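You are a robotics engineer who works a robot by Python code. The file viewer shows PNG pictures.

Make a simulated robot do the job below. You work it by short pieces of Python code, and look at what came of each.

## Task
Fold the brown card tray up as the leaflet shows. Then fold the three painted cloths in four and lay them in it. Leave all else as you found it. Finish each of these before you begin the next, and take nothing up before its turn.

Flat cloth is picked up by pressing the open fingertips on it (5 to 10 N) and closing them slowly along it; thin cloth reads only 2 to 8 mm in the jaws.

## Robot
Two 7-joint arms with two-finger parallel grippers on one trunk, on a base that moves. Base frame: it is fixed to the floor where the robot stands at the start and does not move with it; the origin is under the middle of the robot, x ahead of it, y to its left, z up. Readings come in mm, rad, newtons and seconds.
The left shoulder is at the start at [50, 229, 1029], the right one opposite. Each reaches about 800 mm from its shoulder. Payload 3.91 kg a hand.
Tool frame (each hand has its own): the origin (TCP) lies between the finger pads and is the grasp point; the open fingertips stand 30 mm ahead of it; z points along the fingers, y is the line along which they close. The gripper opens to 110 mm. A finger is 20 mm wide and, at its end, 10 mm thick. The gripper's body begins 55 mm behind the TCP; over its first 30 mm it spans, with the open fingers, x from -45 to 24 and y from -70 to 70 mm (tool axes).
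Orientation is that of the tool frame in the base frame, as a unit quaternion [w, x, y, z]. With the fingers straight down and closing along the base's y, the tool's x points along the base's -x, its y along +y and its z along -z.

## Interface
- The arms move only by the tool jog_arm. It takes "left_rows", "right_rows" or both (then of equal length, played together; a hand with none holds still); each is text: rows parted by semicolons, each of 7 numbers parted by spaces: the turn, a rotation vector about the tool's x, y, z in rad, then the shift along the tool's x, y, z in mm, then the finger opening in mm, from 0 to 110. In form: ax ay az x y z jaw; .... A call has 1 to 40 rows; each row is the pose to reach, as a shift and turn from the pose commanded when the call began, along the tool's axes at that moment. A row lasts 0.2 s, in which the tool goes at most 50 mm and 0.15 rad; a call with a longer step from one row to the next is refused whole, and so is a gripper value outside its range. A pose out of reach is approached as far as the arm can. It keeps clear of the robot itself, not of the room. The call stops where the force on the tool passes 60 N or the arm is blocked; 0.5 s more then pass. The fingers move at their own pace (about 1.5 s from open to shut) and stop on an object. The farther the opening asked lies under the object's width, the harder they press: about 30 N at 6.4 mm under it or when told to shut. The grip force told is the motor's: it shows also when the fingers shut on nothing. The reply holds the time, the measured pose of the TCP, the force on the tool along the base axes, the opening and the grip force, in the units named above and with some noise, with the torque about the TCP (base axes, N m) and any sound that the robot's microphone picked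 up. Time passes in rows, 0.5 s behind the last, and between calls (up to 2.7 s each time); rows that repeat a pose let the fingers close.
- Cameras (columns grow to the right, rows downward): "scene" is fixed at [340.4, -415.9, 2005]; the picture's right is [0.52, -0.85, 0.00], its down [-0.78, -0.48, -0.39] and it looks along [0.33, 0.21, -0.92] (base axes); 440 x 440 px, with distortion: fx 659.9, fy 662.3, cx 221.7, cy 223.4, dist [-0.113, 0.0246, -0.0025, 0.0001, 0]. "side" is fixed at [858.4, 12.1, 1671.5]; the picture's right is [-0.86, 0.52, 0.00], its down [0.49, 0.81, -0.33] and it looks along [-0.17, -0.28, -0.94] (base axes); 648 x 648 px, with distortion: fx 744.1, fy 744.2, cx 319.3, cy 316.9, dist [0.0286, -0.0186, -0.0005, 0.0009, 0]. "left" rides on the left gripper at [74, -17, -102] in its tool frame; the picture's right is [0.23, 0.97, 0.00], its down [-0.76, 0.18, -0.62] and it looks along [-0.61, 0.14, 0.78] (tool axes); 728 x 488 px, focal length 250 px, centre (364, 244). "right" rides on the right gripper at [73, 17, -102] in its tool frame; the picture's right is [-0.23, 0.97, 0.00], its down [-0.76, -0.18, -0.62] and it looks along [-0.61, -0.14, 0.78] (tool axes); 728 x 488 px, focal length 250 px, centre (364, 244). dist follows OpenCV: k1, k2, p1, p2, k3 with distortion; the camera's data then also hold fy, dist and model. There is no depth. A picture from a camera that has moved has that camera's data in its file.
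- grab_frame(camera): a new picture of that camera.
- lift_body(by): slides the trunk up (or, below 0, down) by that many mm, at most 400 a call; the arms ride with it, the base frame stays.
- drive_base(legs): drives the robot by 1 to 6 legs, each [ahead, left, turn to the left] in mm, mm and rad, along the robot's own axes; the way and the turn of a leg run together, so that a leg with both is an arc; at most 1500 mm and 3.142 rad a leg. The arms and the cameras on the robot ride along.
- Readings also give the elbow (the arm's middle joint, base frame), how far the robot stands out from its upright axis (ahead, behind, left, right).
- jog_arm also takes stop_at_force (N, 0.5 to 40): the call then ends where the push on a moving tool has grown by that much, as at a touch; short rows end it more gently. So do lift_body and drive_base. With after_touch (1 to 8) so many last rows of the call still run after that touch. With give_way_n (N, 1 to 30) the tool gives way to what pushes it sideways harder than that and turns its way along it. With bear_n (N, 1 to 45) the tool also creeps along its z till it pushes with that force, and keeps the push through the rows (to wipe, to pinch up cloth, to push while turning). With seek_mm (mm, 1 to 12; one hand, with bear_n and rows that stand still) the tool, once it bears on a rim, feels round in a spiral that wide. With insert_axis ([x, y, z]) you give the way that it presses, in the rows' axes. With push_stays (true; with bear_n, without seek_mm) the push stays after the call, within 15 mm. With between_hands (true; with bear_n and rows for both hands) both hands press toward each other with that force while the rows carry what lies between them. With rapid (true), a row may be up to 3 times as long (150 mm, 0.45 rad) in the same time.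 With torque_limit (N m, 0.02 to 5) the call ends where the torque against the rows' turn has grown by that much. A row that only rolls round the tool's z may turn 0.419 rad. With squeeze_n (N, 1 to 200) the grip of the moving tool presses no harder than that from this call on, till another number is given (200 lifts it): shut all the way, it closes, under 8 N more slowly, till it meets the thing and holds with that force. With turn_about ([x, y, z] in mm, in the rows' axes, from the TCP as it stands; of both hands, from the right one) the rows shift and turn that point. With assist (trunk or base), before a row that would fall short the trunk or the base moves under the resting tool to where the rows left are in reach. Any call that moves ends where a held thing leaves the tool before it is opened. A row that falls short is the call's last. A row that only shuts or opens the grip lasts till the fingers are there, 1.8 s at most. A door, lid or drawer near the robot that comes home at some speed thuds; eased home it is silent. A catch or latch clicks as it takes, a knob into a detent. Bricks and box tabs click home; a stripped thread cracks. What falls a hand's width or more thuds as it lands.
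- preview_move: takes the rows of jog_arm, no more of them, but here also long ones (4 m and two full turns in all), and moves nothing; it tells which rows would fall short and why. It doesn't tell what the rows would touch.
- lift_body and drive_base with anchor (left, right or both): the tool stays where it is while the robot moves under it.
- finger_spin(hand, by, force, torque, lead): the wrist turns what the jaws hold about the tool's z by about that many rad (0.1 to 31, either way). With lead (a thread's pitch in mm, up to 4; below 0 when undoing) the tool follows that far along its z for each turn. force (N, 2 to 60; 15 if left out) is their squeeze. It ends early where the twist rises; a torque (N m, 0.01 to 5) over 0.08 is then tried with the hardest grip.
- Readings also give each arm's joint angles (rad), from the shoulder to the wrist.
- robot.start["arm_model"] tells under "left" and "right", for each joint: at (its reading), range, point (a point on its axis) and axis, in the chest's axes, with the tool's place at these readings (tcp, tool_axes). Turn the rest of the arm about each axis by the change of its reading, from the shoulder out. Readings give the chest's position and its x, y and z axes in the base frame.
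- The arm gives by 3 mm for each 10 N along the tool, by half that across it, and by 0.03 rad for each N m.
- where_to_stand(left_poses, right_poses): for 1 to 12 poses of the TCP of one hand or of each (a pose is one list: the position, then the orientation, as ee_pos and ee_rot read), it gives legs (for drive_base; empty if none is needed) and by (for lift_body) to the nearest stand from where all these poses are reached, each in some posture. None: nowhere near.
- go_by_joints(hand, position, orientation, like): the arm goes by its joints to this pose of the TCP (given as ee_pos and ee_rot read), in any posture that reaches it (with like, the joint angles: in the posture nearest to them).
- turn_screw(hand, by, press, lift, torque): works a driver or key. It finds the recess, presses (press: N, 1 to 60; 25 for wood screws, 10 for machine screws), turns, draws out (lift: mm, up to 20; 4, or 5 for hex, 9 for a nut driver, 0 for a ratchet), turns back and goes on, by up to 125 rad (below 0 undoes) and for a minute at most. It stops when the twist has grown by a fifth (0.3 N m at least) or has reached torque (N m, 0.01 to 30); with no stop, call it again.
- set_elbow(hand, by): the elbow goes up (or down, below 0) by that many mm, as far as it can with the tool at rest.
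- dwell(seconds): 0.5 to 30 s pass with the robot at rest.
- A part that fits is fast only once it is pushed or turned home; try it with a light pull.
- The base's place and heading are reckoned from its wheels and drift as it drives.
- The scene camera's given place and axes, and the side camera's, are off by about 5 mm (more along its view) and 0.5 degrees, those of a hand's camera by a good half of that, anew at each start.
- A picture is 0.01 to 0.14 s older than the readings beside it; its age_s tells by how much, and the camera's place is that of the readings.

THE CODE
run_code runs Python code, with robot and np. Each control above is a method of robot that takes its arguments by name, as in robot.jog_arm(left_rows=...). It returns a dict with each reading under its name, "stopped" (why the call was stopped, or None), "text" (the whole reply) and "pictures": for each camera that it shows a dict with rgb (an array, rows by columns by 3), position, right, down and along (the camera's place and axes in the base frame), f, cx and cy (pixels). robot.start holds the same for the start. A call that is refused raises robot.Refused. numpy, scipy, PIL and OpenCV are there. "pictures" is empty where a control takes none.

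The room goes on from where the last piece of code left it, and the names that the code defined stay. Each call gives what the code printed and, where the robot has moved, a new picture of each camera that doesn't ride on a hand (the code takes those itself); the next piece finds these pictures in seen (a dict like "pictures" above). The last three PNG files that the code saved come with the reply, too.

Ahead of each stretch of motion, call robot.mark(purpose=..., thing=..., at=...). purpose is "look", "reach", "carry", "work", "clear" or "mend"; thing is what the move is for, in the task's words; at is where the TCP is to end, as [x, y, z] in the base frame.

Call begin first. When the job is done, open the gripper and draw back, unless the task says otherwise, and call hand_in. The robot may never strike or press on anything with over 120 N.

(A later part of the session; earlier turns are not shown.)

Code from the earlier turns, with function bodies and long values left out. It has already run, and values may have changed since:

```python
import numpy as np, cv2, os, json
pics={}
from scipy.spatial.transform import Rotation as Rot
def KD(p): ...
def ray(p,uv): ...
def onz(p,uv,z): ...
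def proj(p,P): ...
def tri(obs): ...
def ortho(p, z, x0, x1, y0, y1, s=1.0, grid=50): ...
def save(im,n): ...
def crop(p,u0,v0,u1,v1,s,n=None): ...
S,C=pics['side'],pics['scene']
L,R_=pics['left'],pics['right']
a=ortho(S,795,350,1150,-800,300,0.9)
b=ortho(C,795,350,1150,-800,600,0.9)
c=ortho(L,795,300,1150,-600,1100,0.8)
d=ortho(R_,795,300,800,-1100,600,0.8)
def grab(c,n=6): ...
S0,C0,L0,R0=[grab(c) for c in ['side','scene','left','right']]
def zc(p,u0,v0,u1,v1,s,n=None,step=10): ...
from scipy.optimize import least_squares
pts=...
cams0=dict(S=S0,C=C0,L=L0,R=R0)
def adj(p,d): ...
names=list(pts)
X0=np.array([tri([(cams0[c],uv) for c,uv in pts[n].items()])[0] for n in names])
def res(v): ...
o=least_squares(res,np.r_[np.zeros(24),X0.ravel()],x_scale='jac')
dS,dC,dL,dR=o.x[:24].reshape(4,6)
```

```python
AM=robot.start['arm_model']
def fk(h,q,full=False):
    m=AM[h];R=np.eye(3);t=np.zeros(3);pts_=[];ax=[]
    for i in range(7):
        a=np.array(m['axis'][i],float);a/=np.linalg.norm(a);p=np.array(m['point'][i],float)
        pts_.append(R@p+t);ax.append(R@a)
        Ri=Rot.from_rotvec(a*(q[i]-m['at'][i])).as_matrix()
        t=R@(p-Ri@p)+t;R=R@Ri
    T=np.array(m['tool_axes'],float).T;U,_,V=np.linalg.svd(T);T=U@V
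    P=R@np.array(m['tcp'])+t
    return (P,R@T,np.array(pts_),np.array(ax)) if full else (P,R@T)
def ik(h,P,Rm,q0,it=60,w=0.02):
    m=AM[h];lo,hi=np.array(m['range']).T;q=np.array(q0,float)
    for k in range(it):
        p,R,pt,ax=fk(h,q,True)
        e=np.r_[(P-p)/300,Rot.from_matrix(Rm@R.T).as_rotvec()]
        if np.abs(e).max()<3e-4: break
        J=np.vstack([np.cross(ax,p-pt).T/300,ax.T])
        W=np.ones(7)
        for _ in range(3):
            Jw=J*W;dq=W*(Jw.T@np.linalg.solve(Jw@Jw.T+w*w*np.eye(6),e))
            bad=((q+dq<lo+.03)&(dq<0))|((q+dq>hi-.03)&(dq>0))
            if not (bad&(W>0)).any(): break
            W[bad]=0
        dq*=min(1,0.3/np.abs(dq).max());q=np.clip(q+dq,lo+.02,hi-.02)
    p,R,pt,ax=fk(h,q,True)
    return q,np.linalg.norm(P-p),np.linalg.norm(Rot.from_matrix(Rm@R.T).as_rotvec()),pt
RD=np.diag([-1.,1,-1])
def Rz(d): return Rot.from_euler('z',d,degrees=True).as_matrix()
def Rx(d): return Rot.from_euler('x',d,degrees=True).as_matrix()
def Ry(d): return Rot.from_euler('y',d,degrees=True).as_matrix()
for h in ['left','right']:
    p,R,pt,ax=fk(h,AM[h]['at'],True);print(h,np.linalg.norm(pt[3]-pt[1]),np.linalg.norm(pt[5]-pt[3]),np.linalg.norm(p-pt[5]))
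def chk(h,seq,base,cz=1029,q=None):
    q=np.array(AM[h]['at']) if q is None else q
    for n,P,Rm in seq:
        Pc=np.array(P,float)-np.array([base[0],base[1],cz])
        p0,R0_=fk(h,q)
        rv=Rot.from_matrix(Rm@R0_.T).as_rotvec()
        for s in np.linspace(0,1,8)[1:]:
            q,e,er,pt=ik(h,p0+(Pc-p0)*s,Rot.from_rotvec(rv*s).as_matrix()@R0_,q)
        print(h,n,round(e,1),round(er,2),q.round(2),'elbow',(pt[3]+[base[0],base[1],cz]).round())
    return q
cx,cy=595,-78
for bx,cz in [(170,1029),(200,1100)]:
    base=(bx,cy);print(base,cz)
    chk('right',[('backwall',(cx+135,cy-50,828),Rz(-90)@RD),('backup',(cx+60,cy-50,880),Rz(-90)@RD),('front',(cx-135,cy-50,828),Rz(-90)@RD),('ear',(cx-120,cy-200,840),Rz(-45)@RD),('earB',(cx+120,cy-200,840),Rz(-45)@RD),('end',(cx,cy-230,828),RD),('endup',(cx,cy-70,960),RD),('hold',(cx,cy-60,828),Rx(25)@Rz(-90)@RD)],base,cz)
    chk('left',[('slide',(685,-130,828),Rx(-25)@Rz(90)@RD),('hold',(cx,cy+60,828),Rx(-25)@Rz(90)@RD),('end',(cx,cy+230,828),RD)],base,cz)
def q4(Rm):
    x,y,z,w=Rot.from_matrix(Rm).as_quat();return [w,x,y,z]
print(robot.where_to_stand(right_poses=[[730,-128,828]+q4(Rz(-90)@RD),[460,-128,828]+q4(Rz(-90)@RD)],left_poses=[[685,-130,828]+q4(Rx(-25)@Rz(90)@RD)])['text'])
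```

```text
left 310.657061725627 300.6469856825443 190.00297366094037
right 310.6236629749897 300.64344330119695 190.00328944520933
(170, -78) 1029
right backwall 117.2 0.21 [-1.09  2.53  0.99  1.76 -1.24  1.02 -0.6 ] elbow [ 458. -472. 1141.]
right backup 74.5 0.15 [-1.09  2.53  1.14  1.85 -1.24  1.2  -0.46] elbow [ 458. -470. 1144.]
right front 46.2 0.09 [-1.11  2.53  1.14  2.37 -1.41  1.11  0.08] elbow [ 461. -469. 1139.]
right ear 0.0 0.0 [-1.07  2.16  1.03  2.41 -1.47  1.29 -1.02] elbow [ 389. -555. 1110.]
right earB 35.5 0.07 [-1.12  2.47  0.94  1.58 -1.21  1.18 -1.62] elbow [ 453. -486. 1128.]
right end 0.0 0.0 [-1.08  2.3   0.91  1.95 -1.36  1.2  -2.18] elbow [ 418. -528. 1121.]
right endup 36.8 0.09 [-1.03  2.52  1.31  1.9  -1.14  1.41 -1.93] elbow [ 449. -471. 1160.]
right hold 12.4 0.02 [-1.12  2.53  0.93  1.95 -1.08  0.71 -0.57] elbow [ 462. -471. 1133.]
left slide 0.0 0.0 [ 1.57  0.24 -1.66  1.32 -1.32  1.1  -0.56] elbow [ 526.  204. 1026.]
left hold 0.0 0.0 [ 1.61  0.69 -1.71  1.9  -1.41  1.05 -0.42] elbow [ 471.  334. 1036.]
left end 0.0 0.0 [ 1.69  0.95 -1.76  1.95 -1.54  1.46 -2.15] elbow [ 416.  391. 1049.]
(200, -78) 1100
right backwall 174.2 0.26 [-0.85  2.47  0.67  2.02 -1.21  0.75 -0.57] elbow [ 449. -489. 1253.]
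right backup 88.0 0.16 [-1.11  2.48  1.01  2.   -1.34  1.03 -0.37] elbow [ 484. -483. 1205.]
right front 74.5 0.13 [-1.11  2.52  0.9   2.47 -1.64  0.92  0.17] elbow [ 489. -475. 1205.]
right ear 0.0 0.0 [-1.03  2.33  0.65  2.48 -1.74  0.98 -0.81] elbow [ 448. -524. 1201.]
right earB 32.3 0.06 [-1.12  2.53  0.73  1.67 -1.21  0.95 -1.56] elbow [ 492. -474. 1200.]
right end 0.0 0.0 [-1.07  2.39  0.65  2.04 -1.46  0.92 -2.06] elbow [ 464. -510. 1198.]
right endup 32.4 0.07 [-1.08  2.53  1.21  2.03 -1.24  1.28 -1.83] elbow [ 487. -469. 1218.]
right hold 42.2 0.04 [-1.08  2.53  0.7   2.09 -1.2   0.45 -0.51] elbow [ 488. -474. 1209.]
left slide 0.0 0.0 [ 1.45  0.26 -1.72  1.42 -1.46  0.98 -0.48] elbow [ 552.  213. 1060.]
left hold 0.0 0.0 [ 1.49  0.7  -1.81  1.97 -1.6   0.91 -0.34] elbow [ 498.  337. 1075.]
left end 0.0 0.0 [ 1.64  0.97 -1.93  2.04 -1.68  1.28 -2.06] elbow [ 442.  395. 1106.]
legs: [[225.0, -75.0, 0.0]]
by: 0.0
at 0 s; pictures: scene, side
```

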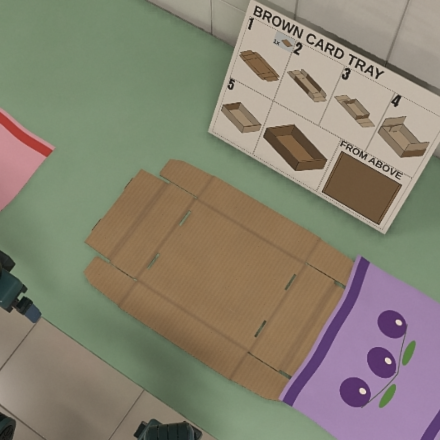

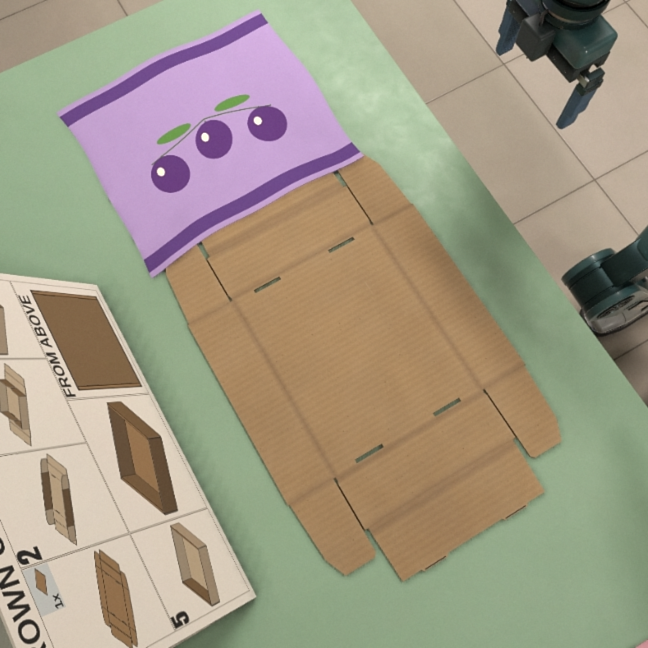

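```python
qL=np.array(AM['left']['at']);print(fk('right',qL)[0],fk('left',qL)[0]);print(fk('right',qL)[1].round(2))
for bx,cz in [(200,1029),(200,1100)]:
    base=(bx,cy);print(base,cz)
    chk('right',[('backwall',(cx+135,cy-50,828),Rz(-90)@RD),('backup',(cx+60,cy-50,880),Rz(-90)@RD),('front',(cx-135,cy-50,828),Rz(-90)@RD),('ear',(cx-120,cy-200,840),Rz(-45)@RD),('earB',(cx+120,cy-200,840),Rz(-45)@RD),('end',(cx,cy-230,828),RD),('endup',(cx,cy-70,960),RD),('hold',(cx,cy-60,828),Rx(25)@Rz(-90)@RD)],base,cz,q=qL.copy())
q0=np.array(AM['right']['at']);q1=np.array([1.6,0.55,-1.7,1.55,-1.4,1.5,-0.6])
for s in np.linspace(0,1,9):
    p,R,pt,ax=fk('right',q0+(q1-q0)*s,True);print((p+[200,-78,1029]).round(),R[:,2].round(2),(pt[3]+[200,-78,1029]).round())
save(ortho(adj(S0,dS),800,480,900,-480,120,2.2),'a.png')
```

```text
[413.39748159 -62.91094961 -54.02323849] [413.4  62.8 -54.1]
[[-1.    0.01 -0.  ]
 [ 0.01  1.   -0.  ]
 [ 0.   -0.   -1.  ]]
(200, -78) 1029
right backwall 0.0 0.0 [ 1.67  0.26 -1.77  1.28 -1.42  1.43 -0.57] elbow [ 553. -368. 1057.]
right backup 0.0 0.0 [ 1.79  0.38 -1.73  1.64 -1.37  1.49 -0.33] elbow [ 538. -404. 1091.]
right front 0.0 0.0 [ 1.78  0.4  -1.79  2.34 -1.52  1.34  0.34] elbow [ 537. -411. 1085.]
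right ear 7.7 0.02 [ 2.27  0.91 -2.33  2.47 -1.41  1.16 -0.99] elbow [ 413. -543. 1149.]
right earB 0.0 0.0 [ 1.99  0.58 -2.2   1.54 -1.19  1.22 -1.58] elbow [ 500. -464. 1127.]
right end 0.0 0.0 [ 2.1   0.9  -2.25  2.07 -1.39  1.2  -2.11] elbow [ 434. -539. 1123.]
right endup 0.0 0.0 [ 2.23  0.44 -1.95  1.85 -1.01  1.37 -1.9 ] elbow [ 482. -422. 1200.]
right hold 0.0 0.0 [ 2.12  0.53 -2.33  2.02 -1.03  0.59 -0.53] elbow [ 492. -450. 1161.]
(200, -78) 1100
right backwall 0.0 0.0 [ 1.55  0.24 -1.81  1.25 -1.51  1.33 -0.57] elbow [ 555. -362. 1088.]
right backup 0.0 0.0 [ 1.67  0.37 -1.79  1.65 -1.5   1.39 -0.31] elbow [ 545. -402. 1124.]
right front 0.0 0.0 [ 1.59  0.38 -1.91  2.29 -1.78  1.31  0.37] elbow [ 545. -404. 1100.]
right ear 0.0 0.0 [ 1.8   0.99 -2.14  2.48 -1.8   1.24 -0.87] elbow [ 431. -558. 1131.]
right earB 0.0 0.0 [ 1.71  0.63 -2.    1.51 -1.43  1.23 -1.52] elbow [ 510. -475. 1128.]
right end 0.0 0.0 [ 1.77  0.93 -2.09  2.04 -1.63  1.19 -2.06] elbow [ 447. -545. 1129.]
right endup 0.0 0.0 [ 1.94  0.48 -1.83  1.92 -1.28  1.39 -1.78] elbow [ 516. -434. 1198.]
right hold 0.0 0.0 [ 1.69  0.65 -2.04  1.97 -1.49  0.74 -0.34] elbow [ 507. -480. 1121.]
[ 556. -400.  951.] [ 0.01  0.   -1.  ] [ 312. -575. 1174.]
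[ 557. -449.  936.] [ 0.05  0.14 -0.99] [ 275. -601. 1126.]
[ 561. -467.  902.] [ 0.06  0.29 -0.95] [ 263. -615. 1068.]
[ 576. -451.  862.] [ 0.05  0.43 -0.9 ] [ 279. -616. 1011.]
[ 598. -406.  829.] [-0.01  0.52 -0.85] [ 318. -604.  967.]
[ 622. -344.  810.] [-0.1   0.54 -0.84] [ 374. -579.  945.]
[ 641. -280.  803.] [-0.19  0.46 -0.87] [ 434. -545.  950.]
[ 656. -230.  804.] [-0.21  0.29 -0.93] [ 488. -502.  982.]
[ 676. -205.  813.] [-0.14  0.04 -0.99] [ 525. -452. 1035.]
at 0 s; pictures: a.png
```

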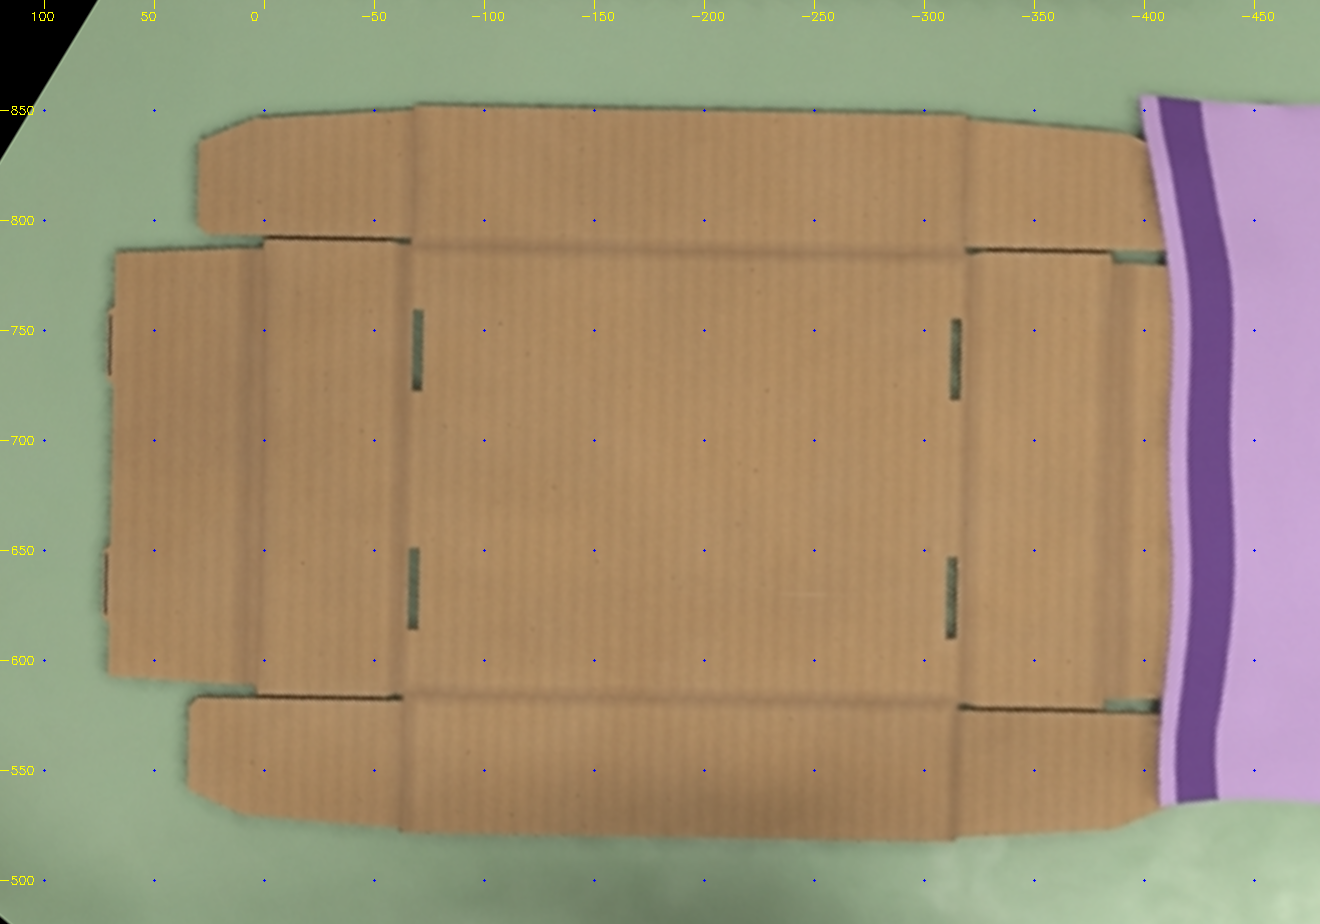

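```python
from scipy.interpolate import PchipInterpolator
st={};cmd={};LOG=[]
def q2R(q): return Rot.from_quat([q[1],q[2],q[3],q[0]]).as_matrix()
def meas(h): return np.array(st[h+'_ee_pos'],float),q2R(st[h+'_ee_rot'])
def upd(r,sync=()):
    st.update({k:v for k,v in r.items() if k not in('pictures',)});LOG.append(r['text'])
    for h in sync:
        p,R=meas(h);cmd[h]=[p,R,cmd[h][2] if h in cmd else st[h+'_grip_width']]
upd(robot.start,('left','right'))
def show(r,hs=('left','right')):
    known=('time','left_','right_','trunk','robot x','stands','chest')
    ex=[l for l in r['text'].split('\n') if not l.startswith(known)]
    s='t=%.1f stop=%s %s'%(r['time'],r['stopped'],ex)
    for h in hs:
        s+='\n  %s p=%s F=%s T=%s w=%s g=%s q=%s'%(h,r[h+'_ee_pos'],r[h+'_ft_force'],r[h+'_torque'],r[h+'_grip_width'],r[h+'_finger_force'],np.round(r[h+'_joint angles'],2).tolist())
    print(s)
def path(h,wps,v=35,w=0.12,n=None,ease=True,start=None):
    # smooth rows through waypoints (P,R,jaw); v mm and w rad a row at most
    a=[list(start or cmd[h])]+[list(x) for x in wps]
    for i in range(1,len(a)):
        for k in range(3):
            if a[i][k] is None: a[i][k]=a[i-1][k]
    P=np.array([x[0] for x in a],float);R0_=a[0][1];J=np.array([x[2] for x in a],float)
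    Rm=Rot.from_matrix([x[1] for x in a]).mean().as_matrix()
    V=np.array([Rot.from_matrix(Rm.T@x[1]).as_rotvec() for x in a])
    d=np.maximum.reduce([np.linalg.norm(np.diff(P,axis=0),axis=1)/v,np.linalg.norm(np.diff(V,axis=0),axis=1)/w,np.abs(np.diff(J))/16,np.full(len(a)-1,1e-3)])
    s=np.r_[0,np.cumsum(d)];f=PchipInterpolator(s,np.c_[P,V,J])
    ss=np.linspace(0,s[-1],400);X=f(ss)
    dd=np.maximum.reduce([np.linalg.norm(np.diff(X[:,:3],axis=0),axis=1)/v,np.linalg.norm(np.diff(X[:,3:6],axis=0),axis=1)/w,np.abs(np.diff(X[:,6]))/16,np.full(399,1e-6)])
    T=np.r_[0,np.cumsum(dd)]
    N=n or max(1,int(np.ceil(T[-1]+(1.2 if ease and T[-1]>1 else 0))))
    wt=np.ones(N)
    if ease and N>=3: wt[0]=0.5;wt[-1]=0.35
    u=np.cumsum(wt)/wt.sum()*T[-1];X=f(np.interp(u,T,ss))
    return [(x[:3],Rm@Rot.from_rotvec(x[3:6]).as_matrix(),float(np.clip(x[6],0,110))) for x in X]
def rowtxt(h,poses):
    p0,R0_,_=cmd[h];o=[]
    for P,R,j in poses:
        rv=Rot.from_matrix(R0_.T@R).as_rotvec();t=R0_.T@(np.array(P,float)-p0)
        o.append('%.4f %.4f %.4f %.2f %.2f %.2f %.1f'%(*rv,*t,j))
    return '; '.join(o)
def jog(left=None,right=None,quiet=False,**kw):
    d={h:list(x) for h,x in (('left',left),('right',right)) if x is not None}
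    N=max(len(x) for x in d.values())
    for h in d: d[h]+= [d[h][-1]]*(N-len(d[h]))
    r=robot.jog_arm(**{h+'_rows':rowtxt(h,x) for h,x in d.items()},**kw)
    upd(r)
    for h,x in d.items():
        p,R=meas(h)
        if r['stopped'] or 'bear_n' in kw or 'give_way_n' in kw or 'assist' in kw: cmd[h]=[p,R,x[-1][2]]
        else:
            cmd[h]=[np.array(x[-1][0],float),x[-1][1],x[-1][2]]
            e=np.linalg.norm(p-cmd[h][0])
            if e>3: print('  !',h,'off by',(p-cmd[h][0]).round(1))
    if not quiet: show(r,tuple(d))
    return r
def both(lw,rw,**kw):
    n=max(len(path('left',lw,**kw)),len(path('right',rw,**kw)))
    return dict(left=path('left',lw,n=n,**kw),right=path('right',rw,n=n,**kw))
def prev(left=None,right=None):
    d={h:list(x) for h,x in (('left',left),('right',right)) if x is not None}
    N=max(len(x) for x in d.values())
    for h in d: d[h]+= [d[h][-1]]*(N-len(d[h]))
    print(robot.preview_move(**{h+'_rows':rowtxt(h,x) for h,x in d.items()})['text'])
def sync(*hs):
    for h in hs:
        p,R=meas(h);cmd[h]=[p,R,cmd[h][2]]
def mark(p,t,at): robot.mark(purpose=p,thing=t,at=[float(round(x,1)) for x in at])
V3=lambda *a: np.array(a,float)
mark('reach','brown card tray',(593,-15,975))
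r=robot.drive_base(legs=[[180,-78,0]]);upd(r,('left','right'));print(r['text'])
```

```text
time: 1.8
left_ee_pos: [590.5, -12.7, 975.0]
left_ee_rot: [-0.002, -0.004, 1.0, 0.002]
left_ft_force: [-0.2, 0.0, 0.1]
left_torque: [0.0, -0.02, 0.0]
left_grip_width: 110.0
left_finger_force: 0.0
left_joint angles: [1.881, 0.447, -1.513, 1.745, -1.257, 1.712, -1.81]
left_elbow: [499.8, 269.2, 1118.1]
right_ee_pos: [534.6, -397.6, 950.7]
right_ee_rot: [0.003, -0.001, 1.0, 0.002]
right_ft_force: [0.2, -0.2, 0.1]
right_torque: [0.02, 0.02, -0.01]
right_grip_width: 110.0
right_finger_force: 0.0
right_joint angles: [-0.291, 2.073, 0.452, 2.101, -1.098, 1.424, -2.457]
right_elbow: [290.9, -573.1, 1174.1]
trunk travel left (down, up): [-249.0, 254.0]
robot x, y, heading: [173.0, -79.2, 0.007]
stands out: [460.0, 300.0, 400.0, 570.0]
chest position: [177.3, -76.8, 1029.0]
chest axes: [[1.0, 0.0035, -0.0001], [-0.0035, 1.0, 0.0], [0.0001, 0.0, 1.0]]
at 2 s; pictures: scene, side
```

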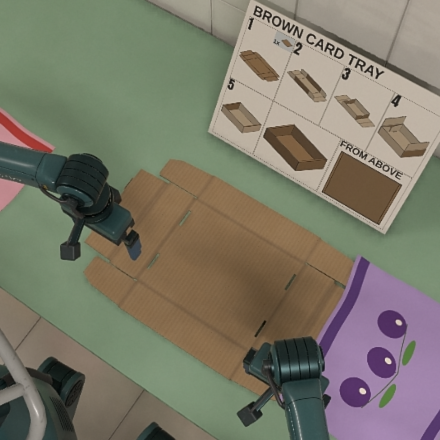

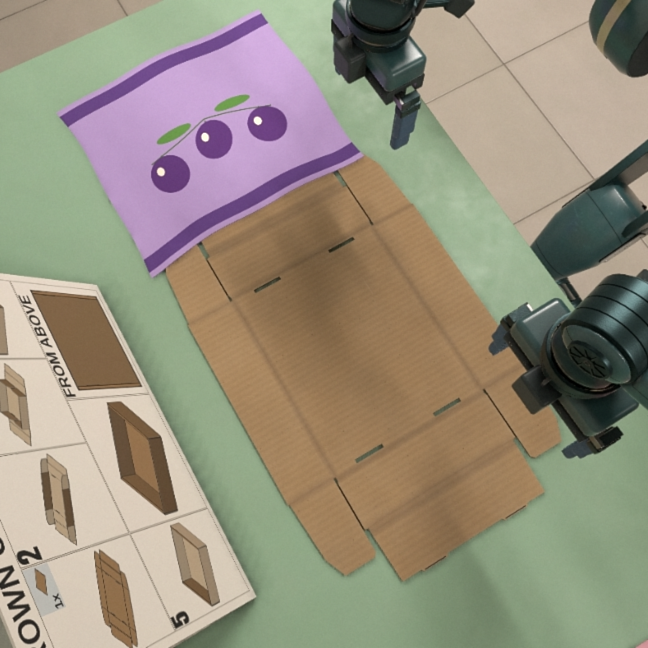

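```python
L1,R1,S1,C1=[grab(c,3) for c in ['left','right','side','scene']]
HL=Rx(-20)@Rz(89)@RD
tipL=V3(686,-120,800)
def tcp_for(tip,R): return np.array(tip,float)-30*R[:,2]
P=tcp_for(tipL+[0,0,2],HL)-14*HL[:,2]
pl=path('left',[(P+[-15,15,45],HL,65),(P,HL,60)])
prev(left=pl)
mark('reach','brown card tray',P)
r=jog(left=pl)
L2=grab('left',3);save(L2['rgb'],'a.png')
save(np.vstack([L1['rgb'],R1['rgb']]),'b.png')
```

```text
every row is in reach
t=5.7 stop=None ["left joints allow a turn about the tool's z of: [2.443, -4.014]"]
  left p=[686.6, -105.1, 843.1] F=[0.5, 0.1, 0.1] T=[-0.01, 0.07, -0.03] w=60.6 g=0.2 q=[1.64, 0.27, -1.7, 1.37, -1.3, 1.17, -0.55]
at 6 s; pictures: scene, side, a.png, b.png
```

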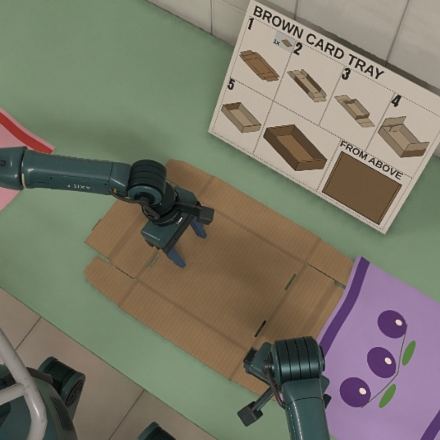

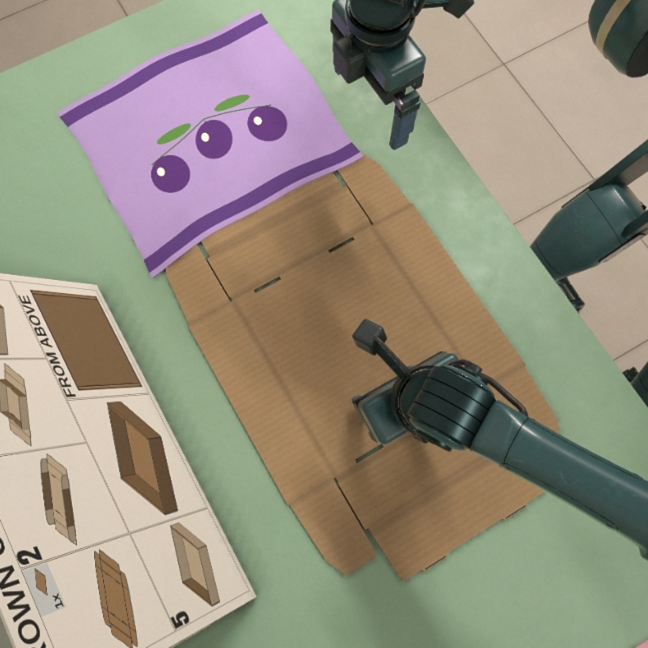

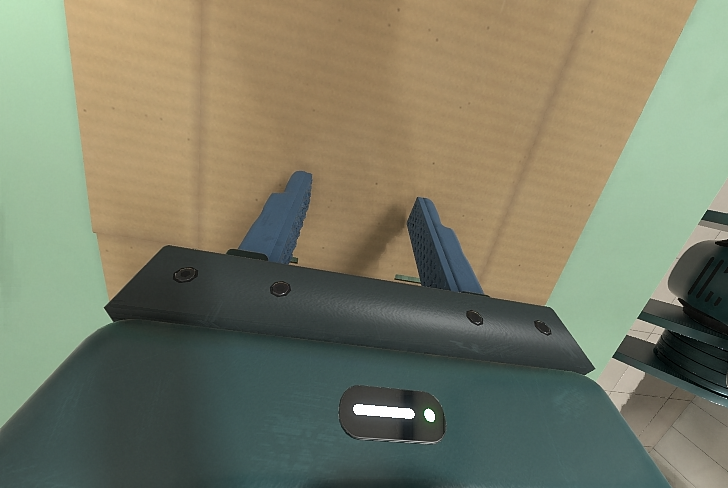

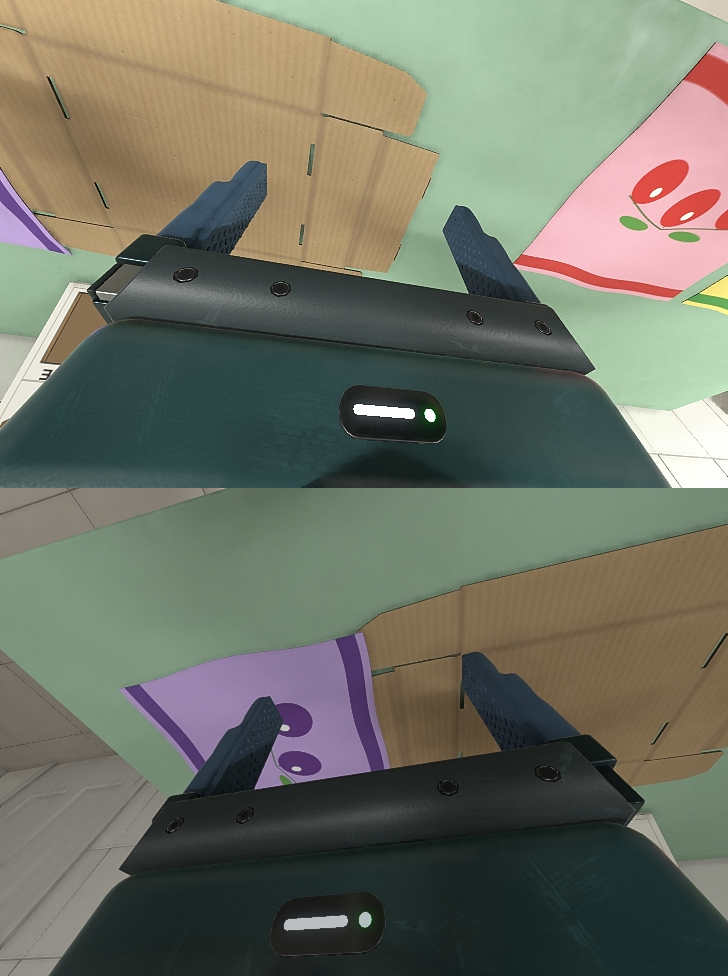

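```python
mark('work','brown card tray',cmd['left'][0]+12*HL[:,2])
r=jog(left=[tuple(cmd['left'])]*3,bear_n=8)
print(r['left_ee_rot'])
F=np.array(r['left_ft_force'])
if F[2]>4:
    p0=cmd['left'][0].copy();HL0=Rx(-20)@Rz(90)@RD
    pl=path('left',[(p0+[-10,55,0],HL,60),(p0+[-90,112,0],HL0,60)],v=14)
    mark('carry','brown card tray',p0+[-90,112,0])
    r=jog(left=pl,bear_n=8)
L3=grab('left',3);save(L3['rgb'],'a.png')
```

```text
t=6.7 stop=None ["left joints allow a turn about the tool's z of: [2.443, -4.014]"]
  left p=[686.9, -108.2, 833.3] F=[0.1, 0.0, 0.0] T=[0.0, 0.01, -0.01] w=60.6 g=0.0 q=[1.63, 0.26, -1.71, 1.36, -1.32, 1.15, -0.54]
[-0.122, -0.691, 0.702, -0.124]
at 7 s; pictures: scene, side, a.png
```

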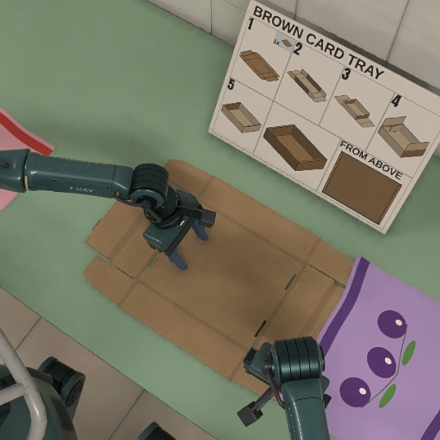

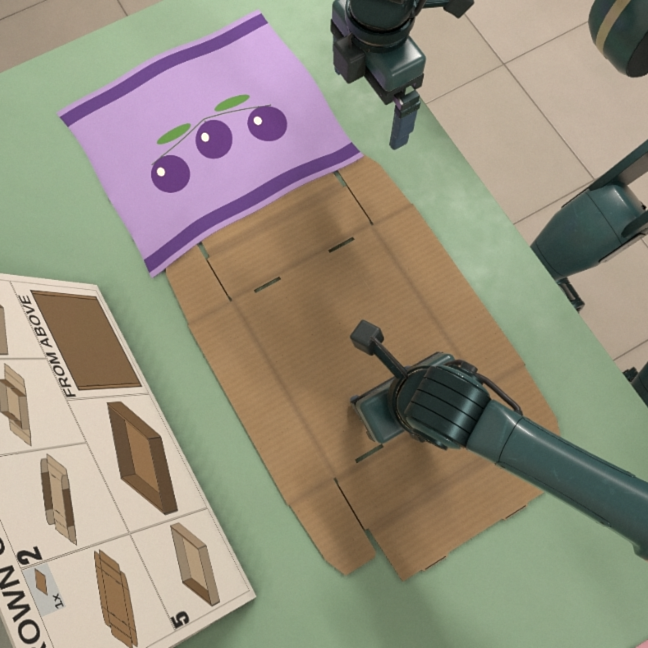

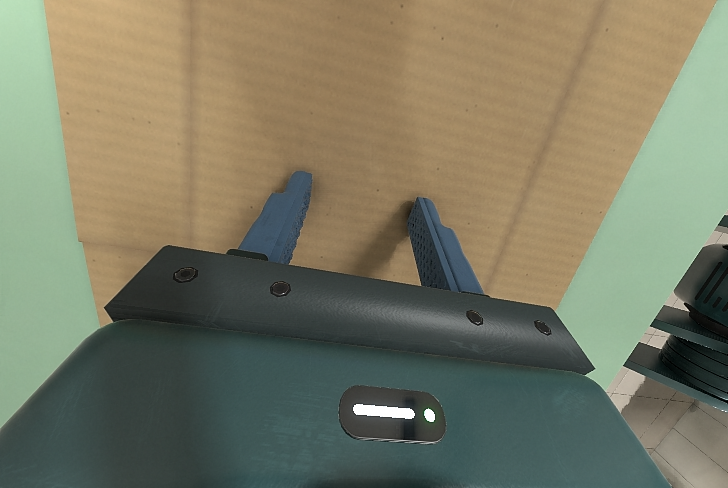

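```python
r=jog(left=[tuple(cmd['left'])]*5,bear_n=8)
print(r['left_ee_rot'])
F=np.array(r['left_ft_force'])
if F[2]>4:
    p0=cmd['left'][0].copy();HL0=Rx(-20)@Rz(90)@RD
    pl=path('left',[(p0+[-10,55,0],HL,60),(p0+[-90,112,0],HL0,60)],v=14)
    mark('carry','brown card tray',p0+[-90,112,0])
    r=jog(left=pl,bear_n=8)
L3=grab('left',3);save(L3['rgb'],'a.png')
```

```text
t=7.9 stop=None ["left joints allow a turn about the tool's z of: [2.443, -4.014]"]
  left p=[686.3, -109.8, 831.7] F=[0.6, 3.3, 7.6] T=[0.08, 0.28, -0.1] w=60.5 g=0.0 q=[1.62, 0.25, -1.71, 1.35, -1.31, 1.15, -0.55]
[-0.123, -0.69, 0.703, -0.123]
t=10.9 stop=None ["left joints allow a turn about the tool's z of: [2.618, -3.84]"]
  left p=[599.3, -1.6, 832.1] F=[5.5, -1.1, 14.3] T=[-0.05, 0.28, 0.06] w=59.8 g=0.1 q=[1.66, 0.7, -1.74, 1.92, -1.41, 1.11, -0.39]
at 11 s; pictures: scene, side, a.png
```

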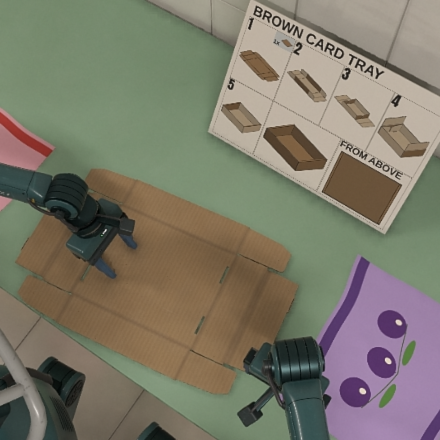

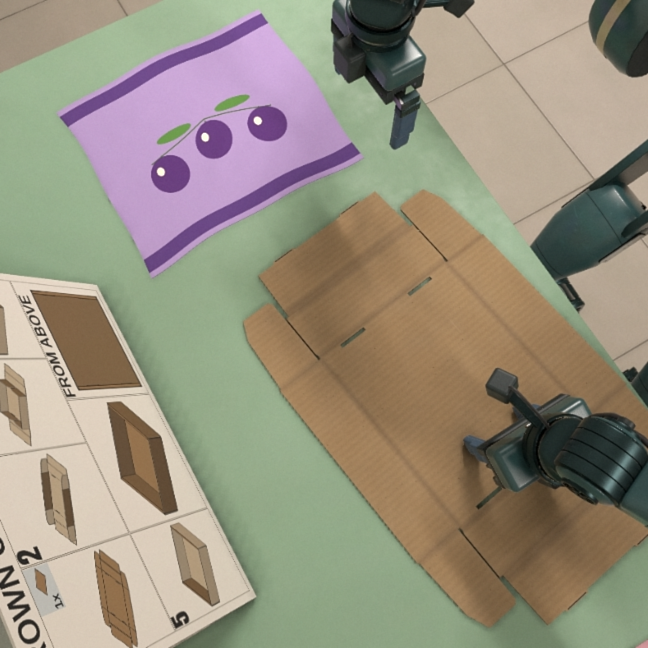

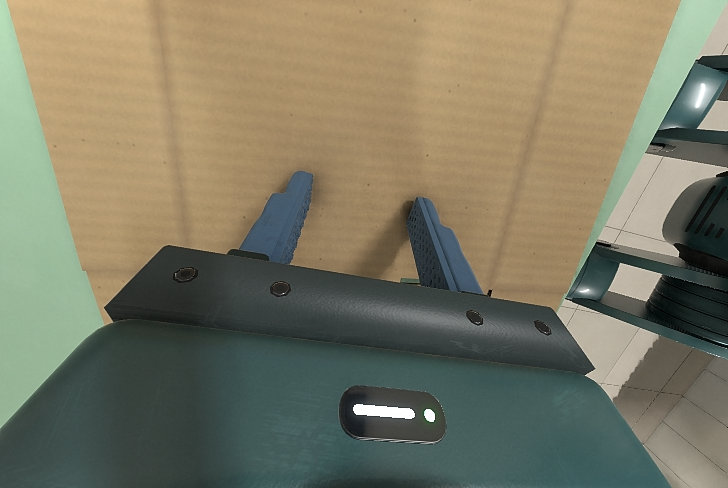

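```python
S2,C2,R2=[grab(c,4) for c in ['side','scene','right']]
Xb=dict(zip(names,o.x[24:].reshape(-1,3)))
c0=np.mean([Xb[k] for k in ['floorFR','floorFL','floorBL','floorBR']],0)
for k in names: print(k,(Rz(1.0)@(Xb[k]-c0)).round(1))
save(ortho(adj(S2,dS),800,400,820,-420,220,2.0),'a.png')
save(ortho(adj(C2,dC),800,400,820,-420,220,2.0),'b.png')
save(ortho(R2,800,400,820,-420,220,2.0),'c.png')
```

```text
innerFL [-9.610e+01  2.595e+02  2.000e-01]
innerBL [ 96.3 260.3  -0.3]
earFLtip [-1.468e+02  2.232e+02  1.000e-01]
earFLch [-157.9  198.3   -0.2]
wallFL [-164.5  126.4   -0.4]
wallFR [-164.9 -125.3   -0.3]
floorFR [-103.9 -126.6   -0. ]
floorFL [-103.7  127.     0. ]
floorBL [103.5 126.5   0. ]
floorBR [ 104.1 -126.8   -0. ]
slotRF [-5.47e+01 -1.23e+02  1.00e-01]
slotRB [  54.2 -122.7    0. ]
slotLF [-54.4 122.    0. ]
slotLB [ 54.  122.1  -0. ]
purpBL [ 175.5 -206.    -3.1]
wallBL [1.646e+02 1.260e+02 1.000e-01]
wallBR [ 164.5 -126.5   -0.5]
earBLtip [1.478e+02 2.228e+02 2.000e-01]
earFRch [-1.584e+02 -1.971e+02  1.000e-01]
at 11 s; pictures: a.png, b.png, c.png
```

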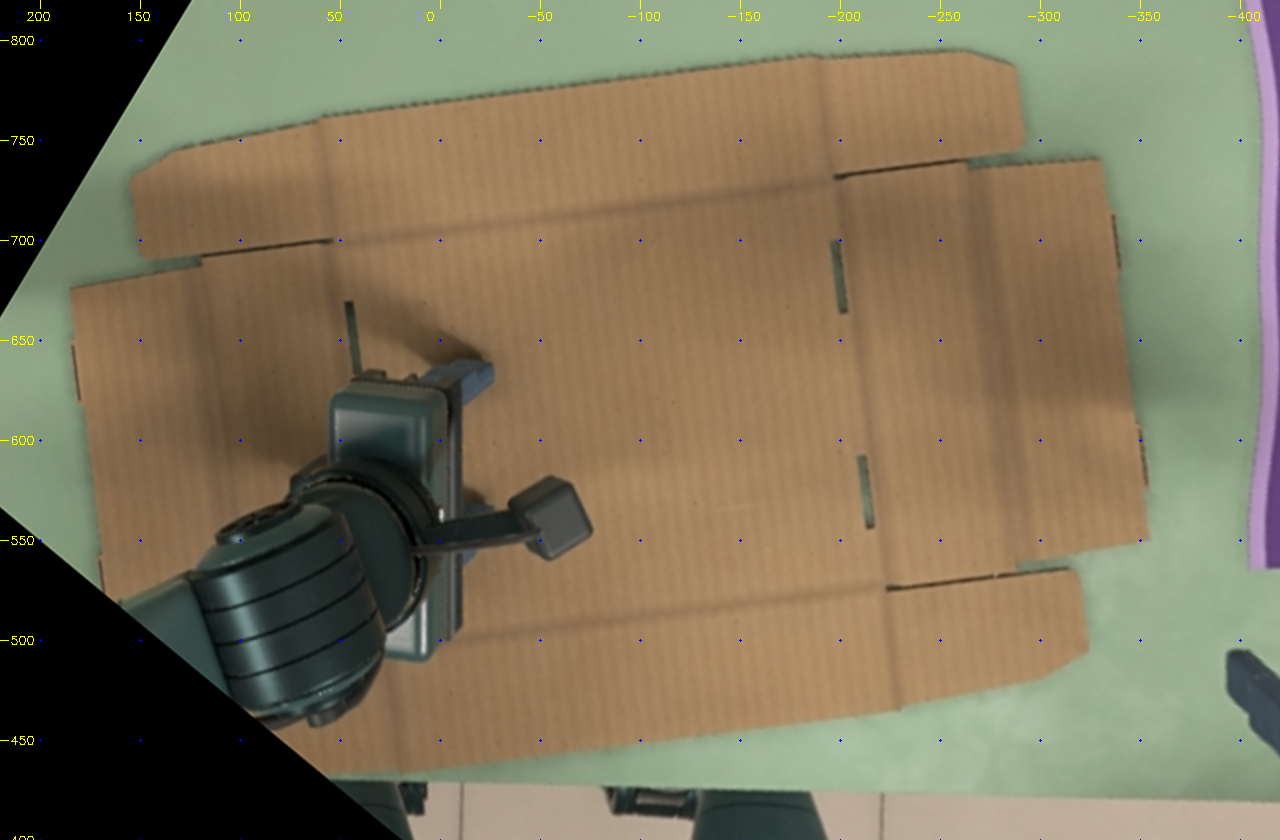

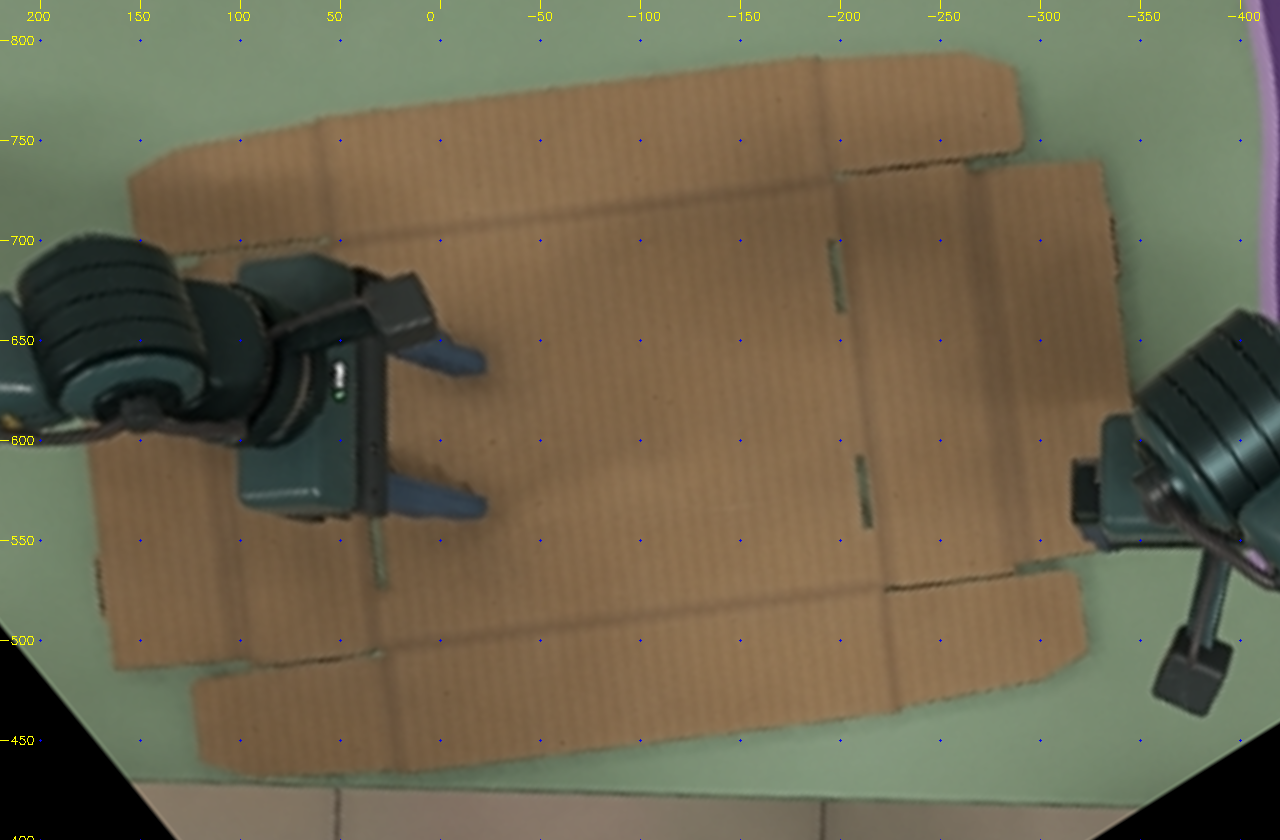

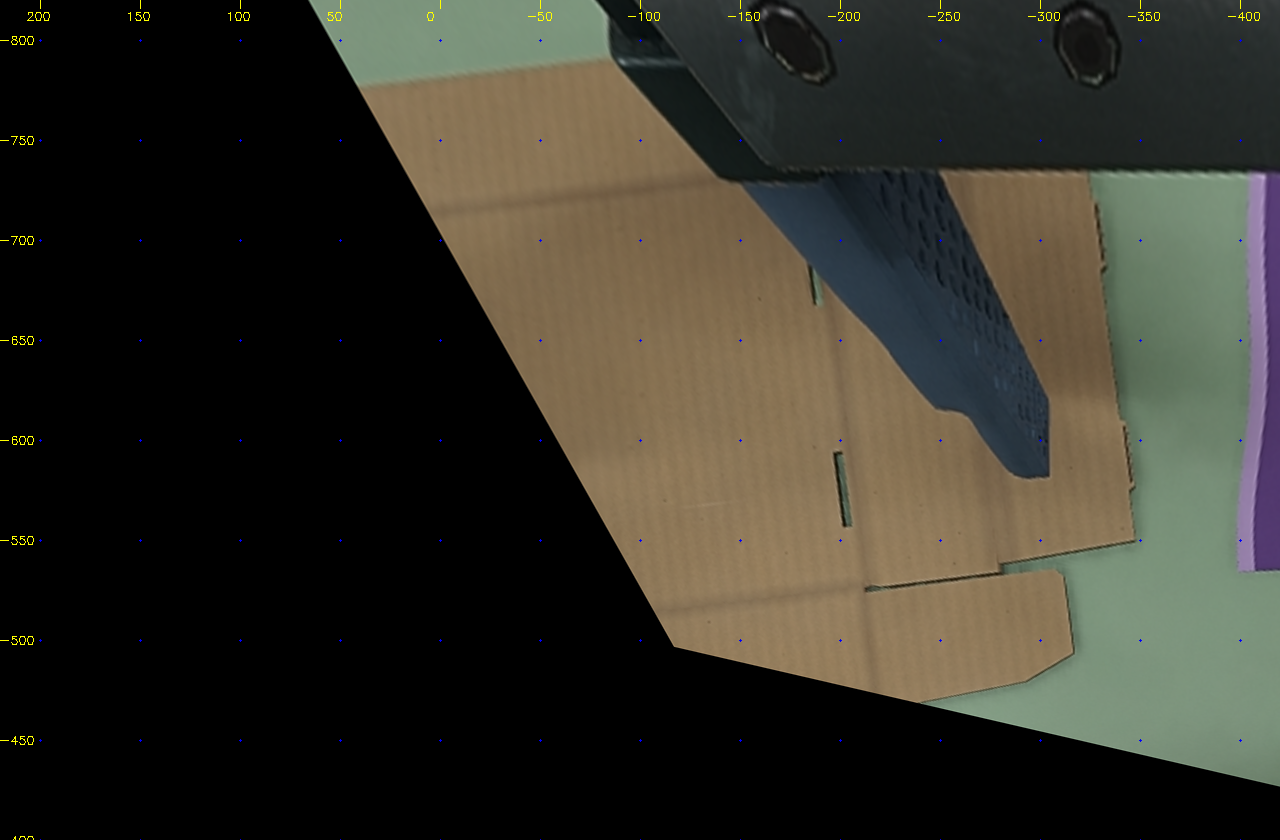

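```python
TC=V3(612.9,-84.5,0);YAW=7.26
def T(u,v,z): return TC+Rz(YAW)@V3(u,v,0)+[0,0,z]
def Ti(P): return Rz(-YAW)@(np.array(P,float)-TC)
def chest(): return np.array(st['chest position'],float),np.array(st['chest axes'],float).T
def ikb(h,P,R,q0):
    c,A=chest();return ik(h,A.T@(P-c),A.T@R,q0,it=200)
def fkb(h,q):
    c,A=chest();p,R,pt,ax=fk(h,q,True);return A@p+c,A@R,pt@A.T+c
# right hand for a long wall: s=+1 back, -1 front; al = roll (outer finger lower), out = lean to the right
def RW(s,al=4,out=0): return Rz(YAW)@Rx(out)@Ry(s*al)@Rz(-90)@RD
Rb=RW(1);print(Rb.round(2))
Pt=T(135,-65,905)
qt,e,er,pt=ikb('right',Pt,Rb,[1.75,0.35,-1.7,1.4,-1.3,1.5,-0.6]);print(qt.round(2),e,er)
q0=np.array(st['right_joint angles'])
for s in np.linspace(0,1,9):
    p,R,pt=fkb('right',q0+(qt-q0)*s);tips=[p+R@V3(0,k*65,30) for k in(-1,1)]
    print(p.round(),R[:,2].round(2),'low',round(min(t[2] for t in tips)),'elbow',pt[3].round())
```

```text
[[-0.13  0.99 -0.07]
 [ 0.99  0.13 -0.01]
 [ 0.   -0.07 -1.  ]]
[ 1.75  0.11 -1.72  0.86 -1.31  1.65 -0.95] 0.07408905478899577 4.697175784083402e-05
[ 535. -398.  951.] [ 0.01  0.   -1.  ] low 921 elbow [ 291. -573. 1174.]
[ 549. -465.  941.] [ 0.08  0.2  -0.98] low 898 elbow [ 252. -605. 1110.]
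[ 565. -492.  900.] [ 0.12  0.41 -0.91] low 850 elbow [ 248. -616. 1034.]
[ 596. -471.  850.] [ 0.09  0.58 -0.81] low 802 elbow [ 282. -606.  967.]
[ 638. -406.  813.] [-0.02  0.68 -0.73] low 777 elbow [ 344. -575.  925.]
[ 677. -318.  803.] [-0.16  0.67 -0.72] low 777 elbow [ 418. -526.  919.]
[ 706. -233.  815.] [-0.26  0.54 -0.8 ] low 785 elbow [ 484. -464.  950.]
[ 729. -169.  847.] [-0.24  0.3  -0.92] low 809 elbow [ 526. -393. 1010.]
[ 755. -132.  905.] [-0.07 -0.01 -1.  ] low 871 elbow [ 534. -318. 1083.]
at 11 s; pictures: none, as the robot has not moved
```

```python
for Pt in [V3(640,-250,1000),V3(660,-230,1020),V3(600,-300,1000),V3(680,-220,1040)]:
  for seed in ([1.75,0.45,-1.7,1.7,-1.3,1.5,-0.6],[2.2,0.6,-2.0,1.7,-1.0,1.5,-0.6]):
    qt,e,er,pt=ikb('right',Pt,Rb,seed)
    lo=[];tz=[];ez=[]
    for s in np.linspace(0,1,21):
        p,R,pt=fkb('right',q0+(qt-q0)*s);lo.append(min((p+R@V3(0,k*65,30))[2] for k in(-1,1)));tz.append(p[2]);ez.append(pt[3][2])
    print(Pt,qt.round(2),round(e,1),'lowtip',round(min(lo)),'lowtcp',round(min(tz)),'elbow',round(min(ez)),round(ez[-1]))
```

```text
[ 640. -250. 1000.] [ 1.98  0.65 -1.64  1.58 -1.19  1.8  -0.74] 0.0 lowtip 870 lowtcp 913 elbow 983 1130
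[ 640. -250. 1000.] [ 2.21  0.6  -1.98  1.58 -1.01  1.62 -0.83] 0.0 lowtip 864 lowtcp 911 elbow 990 1182
[ 660. -230. 1020.] [ 1.99  0.54 -1.63  1.43 -1.18  1.83 -0.77] 0.0 lowtip 868 lowtcp 912 elbow 976 1141
[ 660. -230. 1020.] [ 2.2   0.5  -1.95  1.43 -0.98  1.66 -0.86] 0.1 lowtip 863 lowtcp 910 elbow 982 1189
[ 600. -300. 1000.] [ 2.01  0.85 -1.63  1.77 -1.18  1.83 -0.73] 0.0 lowtip 883 lowtcp 925 elbow 1002 1121
[ 600. -300. 1000.] [ 2.29  0.8  -2.    1.77 -1.03  1.64 -0.83] 0.0 lowtip 875 lowtcp 921 elbow 1008 1173
[ 680. -220. 1040.] [ 2.01  0.46 -1.62  1.28 -1.18  1.87 -0.83] 0.0 lowtip 866 lowtcp 910 elbow 969 1150
[ 680. -220. 1040.] [ 2.19  0.42 -1.94  1.27 -0.97  1.71 -0.92] 0.0 lowtip 860 lowtcp 906 elbow 975 1193
at 11 s; pictures: none, as the robot has not moved
```

```python
def hold(h,F=22,dR=None,n=4):
    p,R=meas(h);R2_=R if dR is None else dR@R
    tip=p+30*R[:,2]
    poses=[(tcp_for(tip,R2_),R2_,cmd[h][2])]*n
    cmd[h]=[p,R,cmd[h][2]]
    ax=(R.T@V3(0,0,-1)).round(3).tolist()
    return jog(**{h:poses},bear_n=F,push_stays=True,insert_axis=ax)
mark('work','brown card tray',meas('left')[0])
try:
    r=hold('left',22,Ry(1.0))
except robot.Refused as e:
    print('refused',e)
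else:
    qt=ikb('right',V3(640,-250,1000),Rb,[1.75,0.45,-1.7,1.7,-1.3,1.5,-0.6])[0]
    mark('reach','brown card tray',(640,-250,1000))
    r=robot.go_by_joints(hand='right',position=[640,-250,1000],orientation=q4(Rb),like=qt.round(3).tolist());upd(r,('right',));show(r)
```

```text
t=11.9 stop=None ["left joints allow a turn about the tool's z of: [2.618, -3.84]"]
  left p=[599.3, -1.5, 831.9] F=[3.8, -0.3, 22.3] T=[-0.06, 0.08, 0.12] w=59.9 g=0.1 q=[1.66, 0.7, -1.74, 1.92, -1.41, 1.11, -0.39]
t=17.4 stop=None []
  left p=[599.3, -1.5, 831.9] F=[3.6, -0.1, 21.7] T=[-0.08, 0.06, 0.1] w=60.0 g=0.1 q=[1.67, 0.7, -1.75, 1.92, -1.4, 1.1, -0.4]
  right p=[640.2, -250.4, 1000.4] F=[0.0, 0.2, 0.0] T=[-0.04, 0.0, -0.01] w=110.0 g=0.0 q=[1.99, 0.65, -1.65, 1.58, -1.19, 1.79, -0.74]
at 17 s; pictures: scene, side
```

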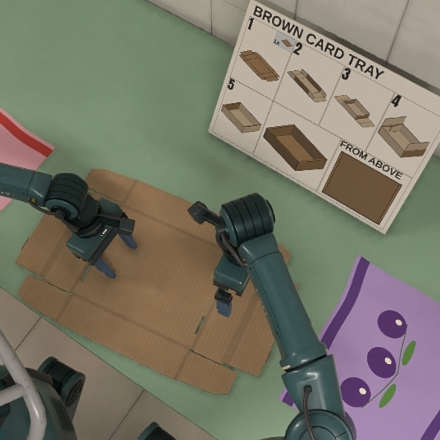

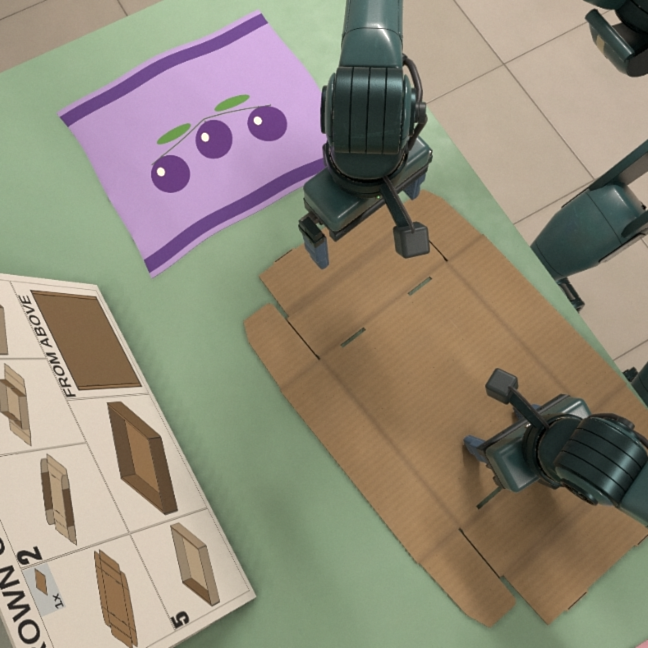

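```python
def pose_f(fp,R,w,s): return (np.array(fp,float)-R@V3(0,s*w/2,30),R,w)
def fpos(h,s):
    p,R=meas(h);return p+R@V3(0,s*st[h+'_grip_width']/2,30)
R3=grab('right',3)
g=pose_f(T(175,-60,812),Rb,90,1)
pr=path('right',[(g[0]+[-15,-15,50],Rb,92),g])
prev(right=pr)
mark('reach','brown card tray',g[0])
r=jog(right=pr)
print(Ti(fpos('right',1)))
R4=grab('right',4);save(R4['rgb'],'a.png')
save(np.hstack([ortho(R4,800,600,860,-250,50,2.2),ortho(R3,800,600,860,-250,50,2.2)]),'b.png')
```

```text
every row is in reach
t=19.4 stop=None ["right joints allow a turn about the tool's z of: [4.014, -2.094]"]
  right p=[750.5, -126.1, 843.6] F=[0.0, 0.2, 0.1] T=[-0.04, -0.02, -0.01] w=89.8 g=0.1 q=[1.65, 0.11, -1.74, 0.89, -1.36, 1.56, -0.92]
[173.67572447 -58.57560785 810.20548987]
at 19 s; pictures: scene, side, a.png, b.png
```

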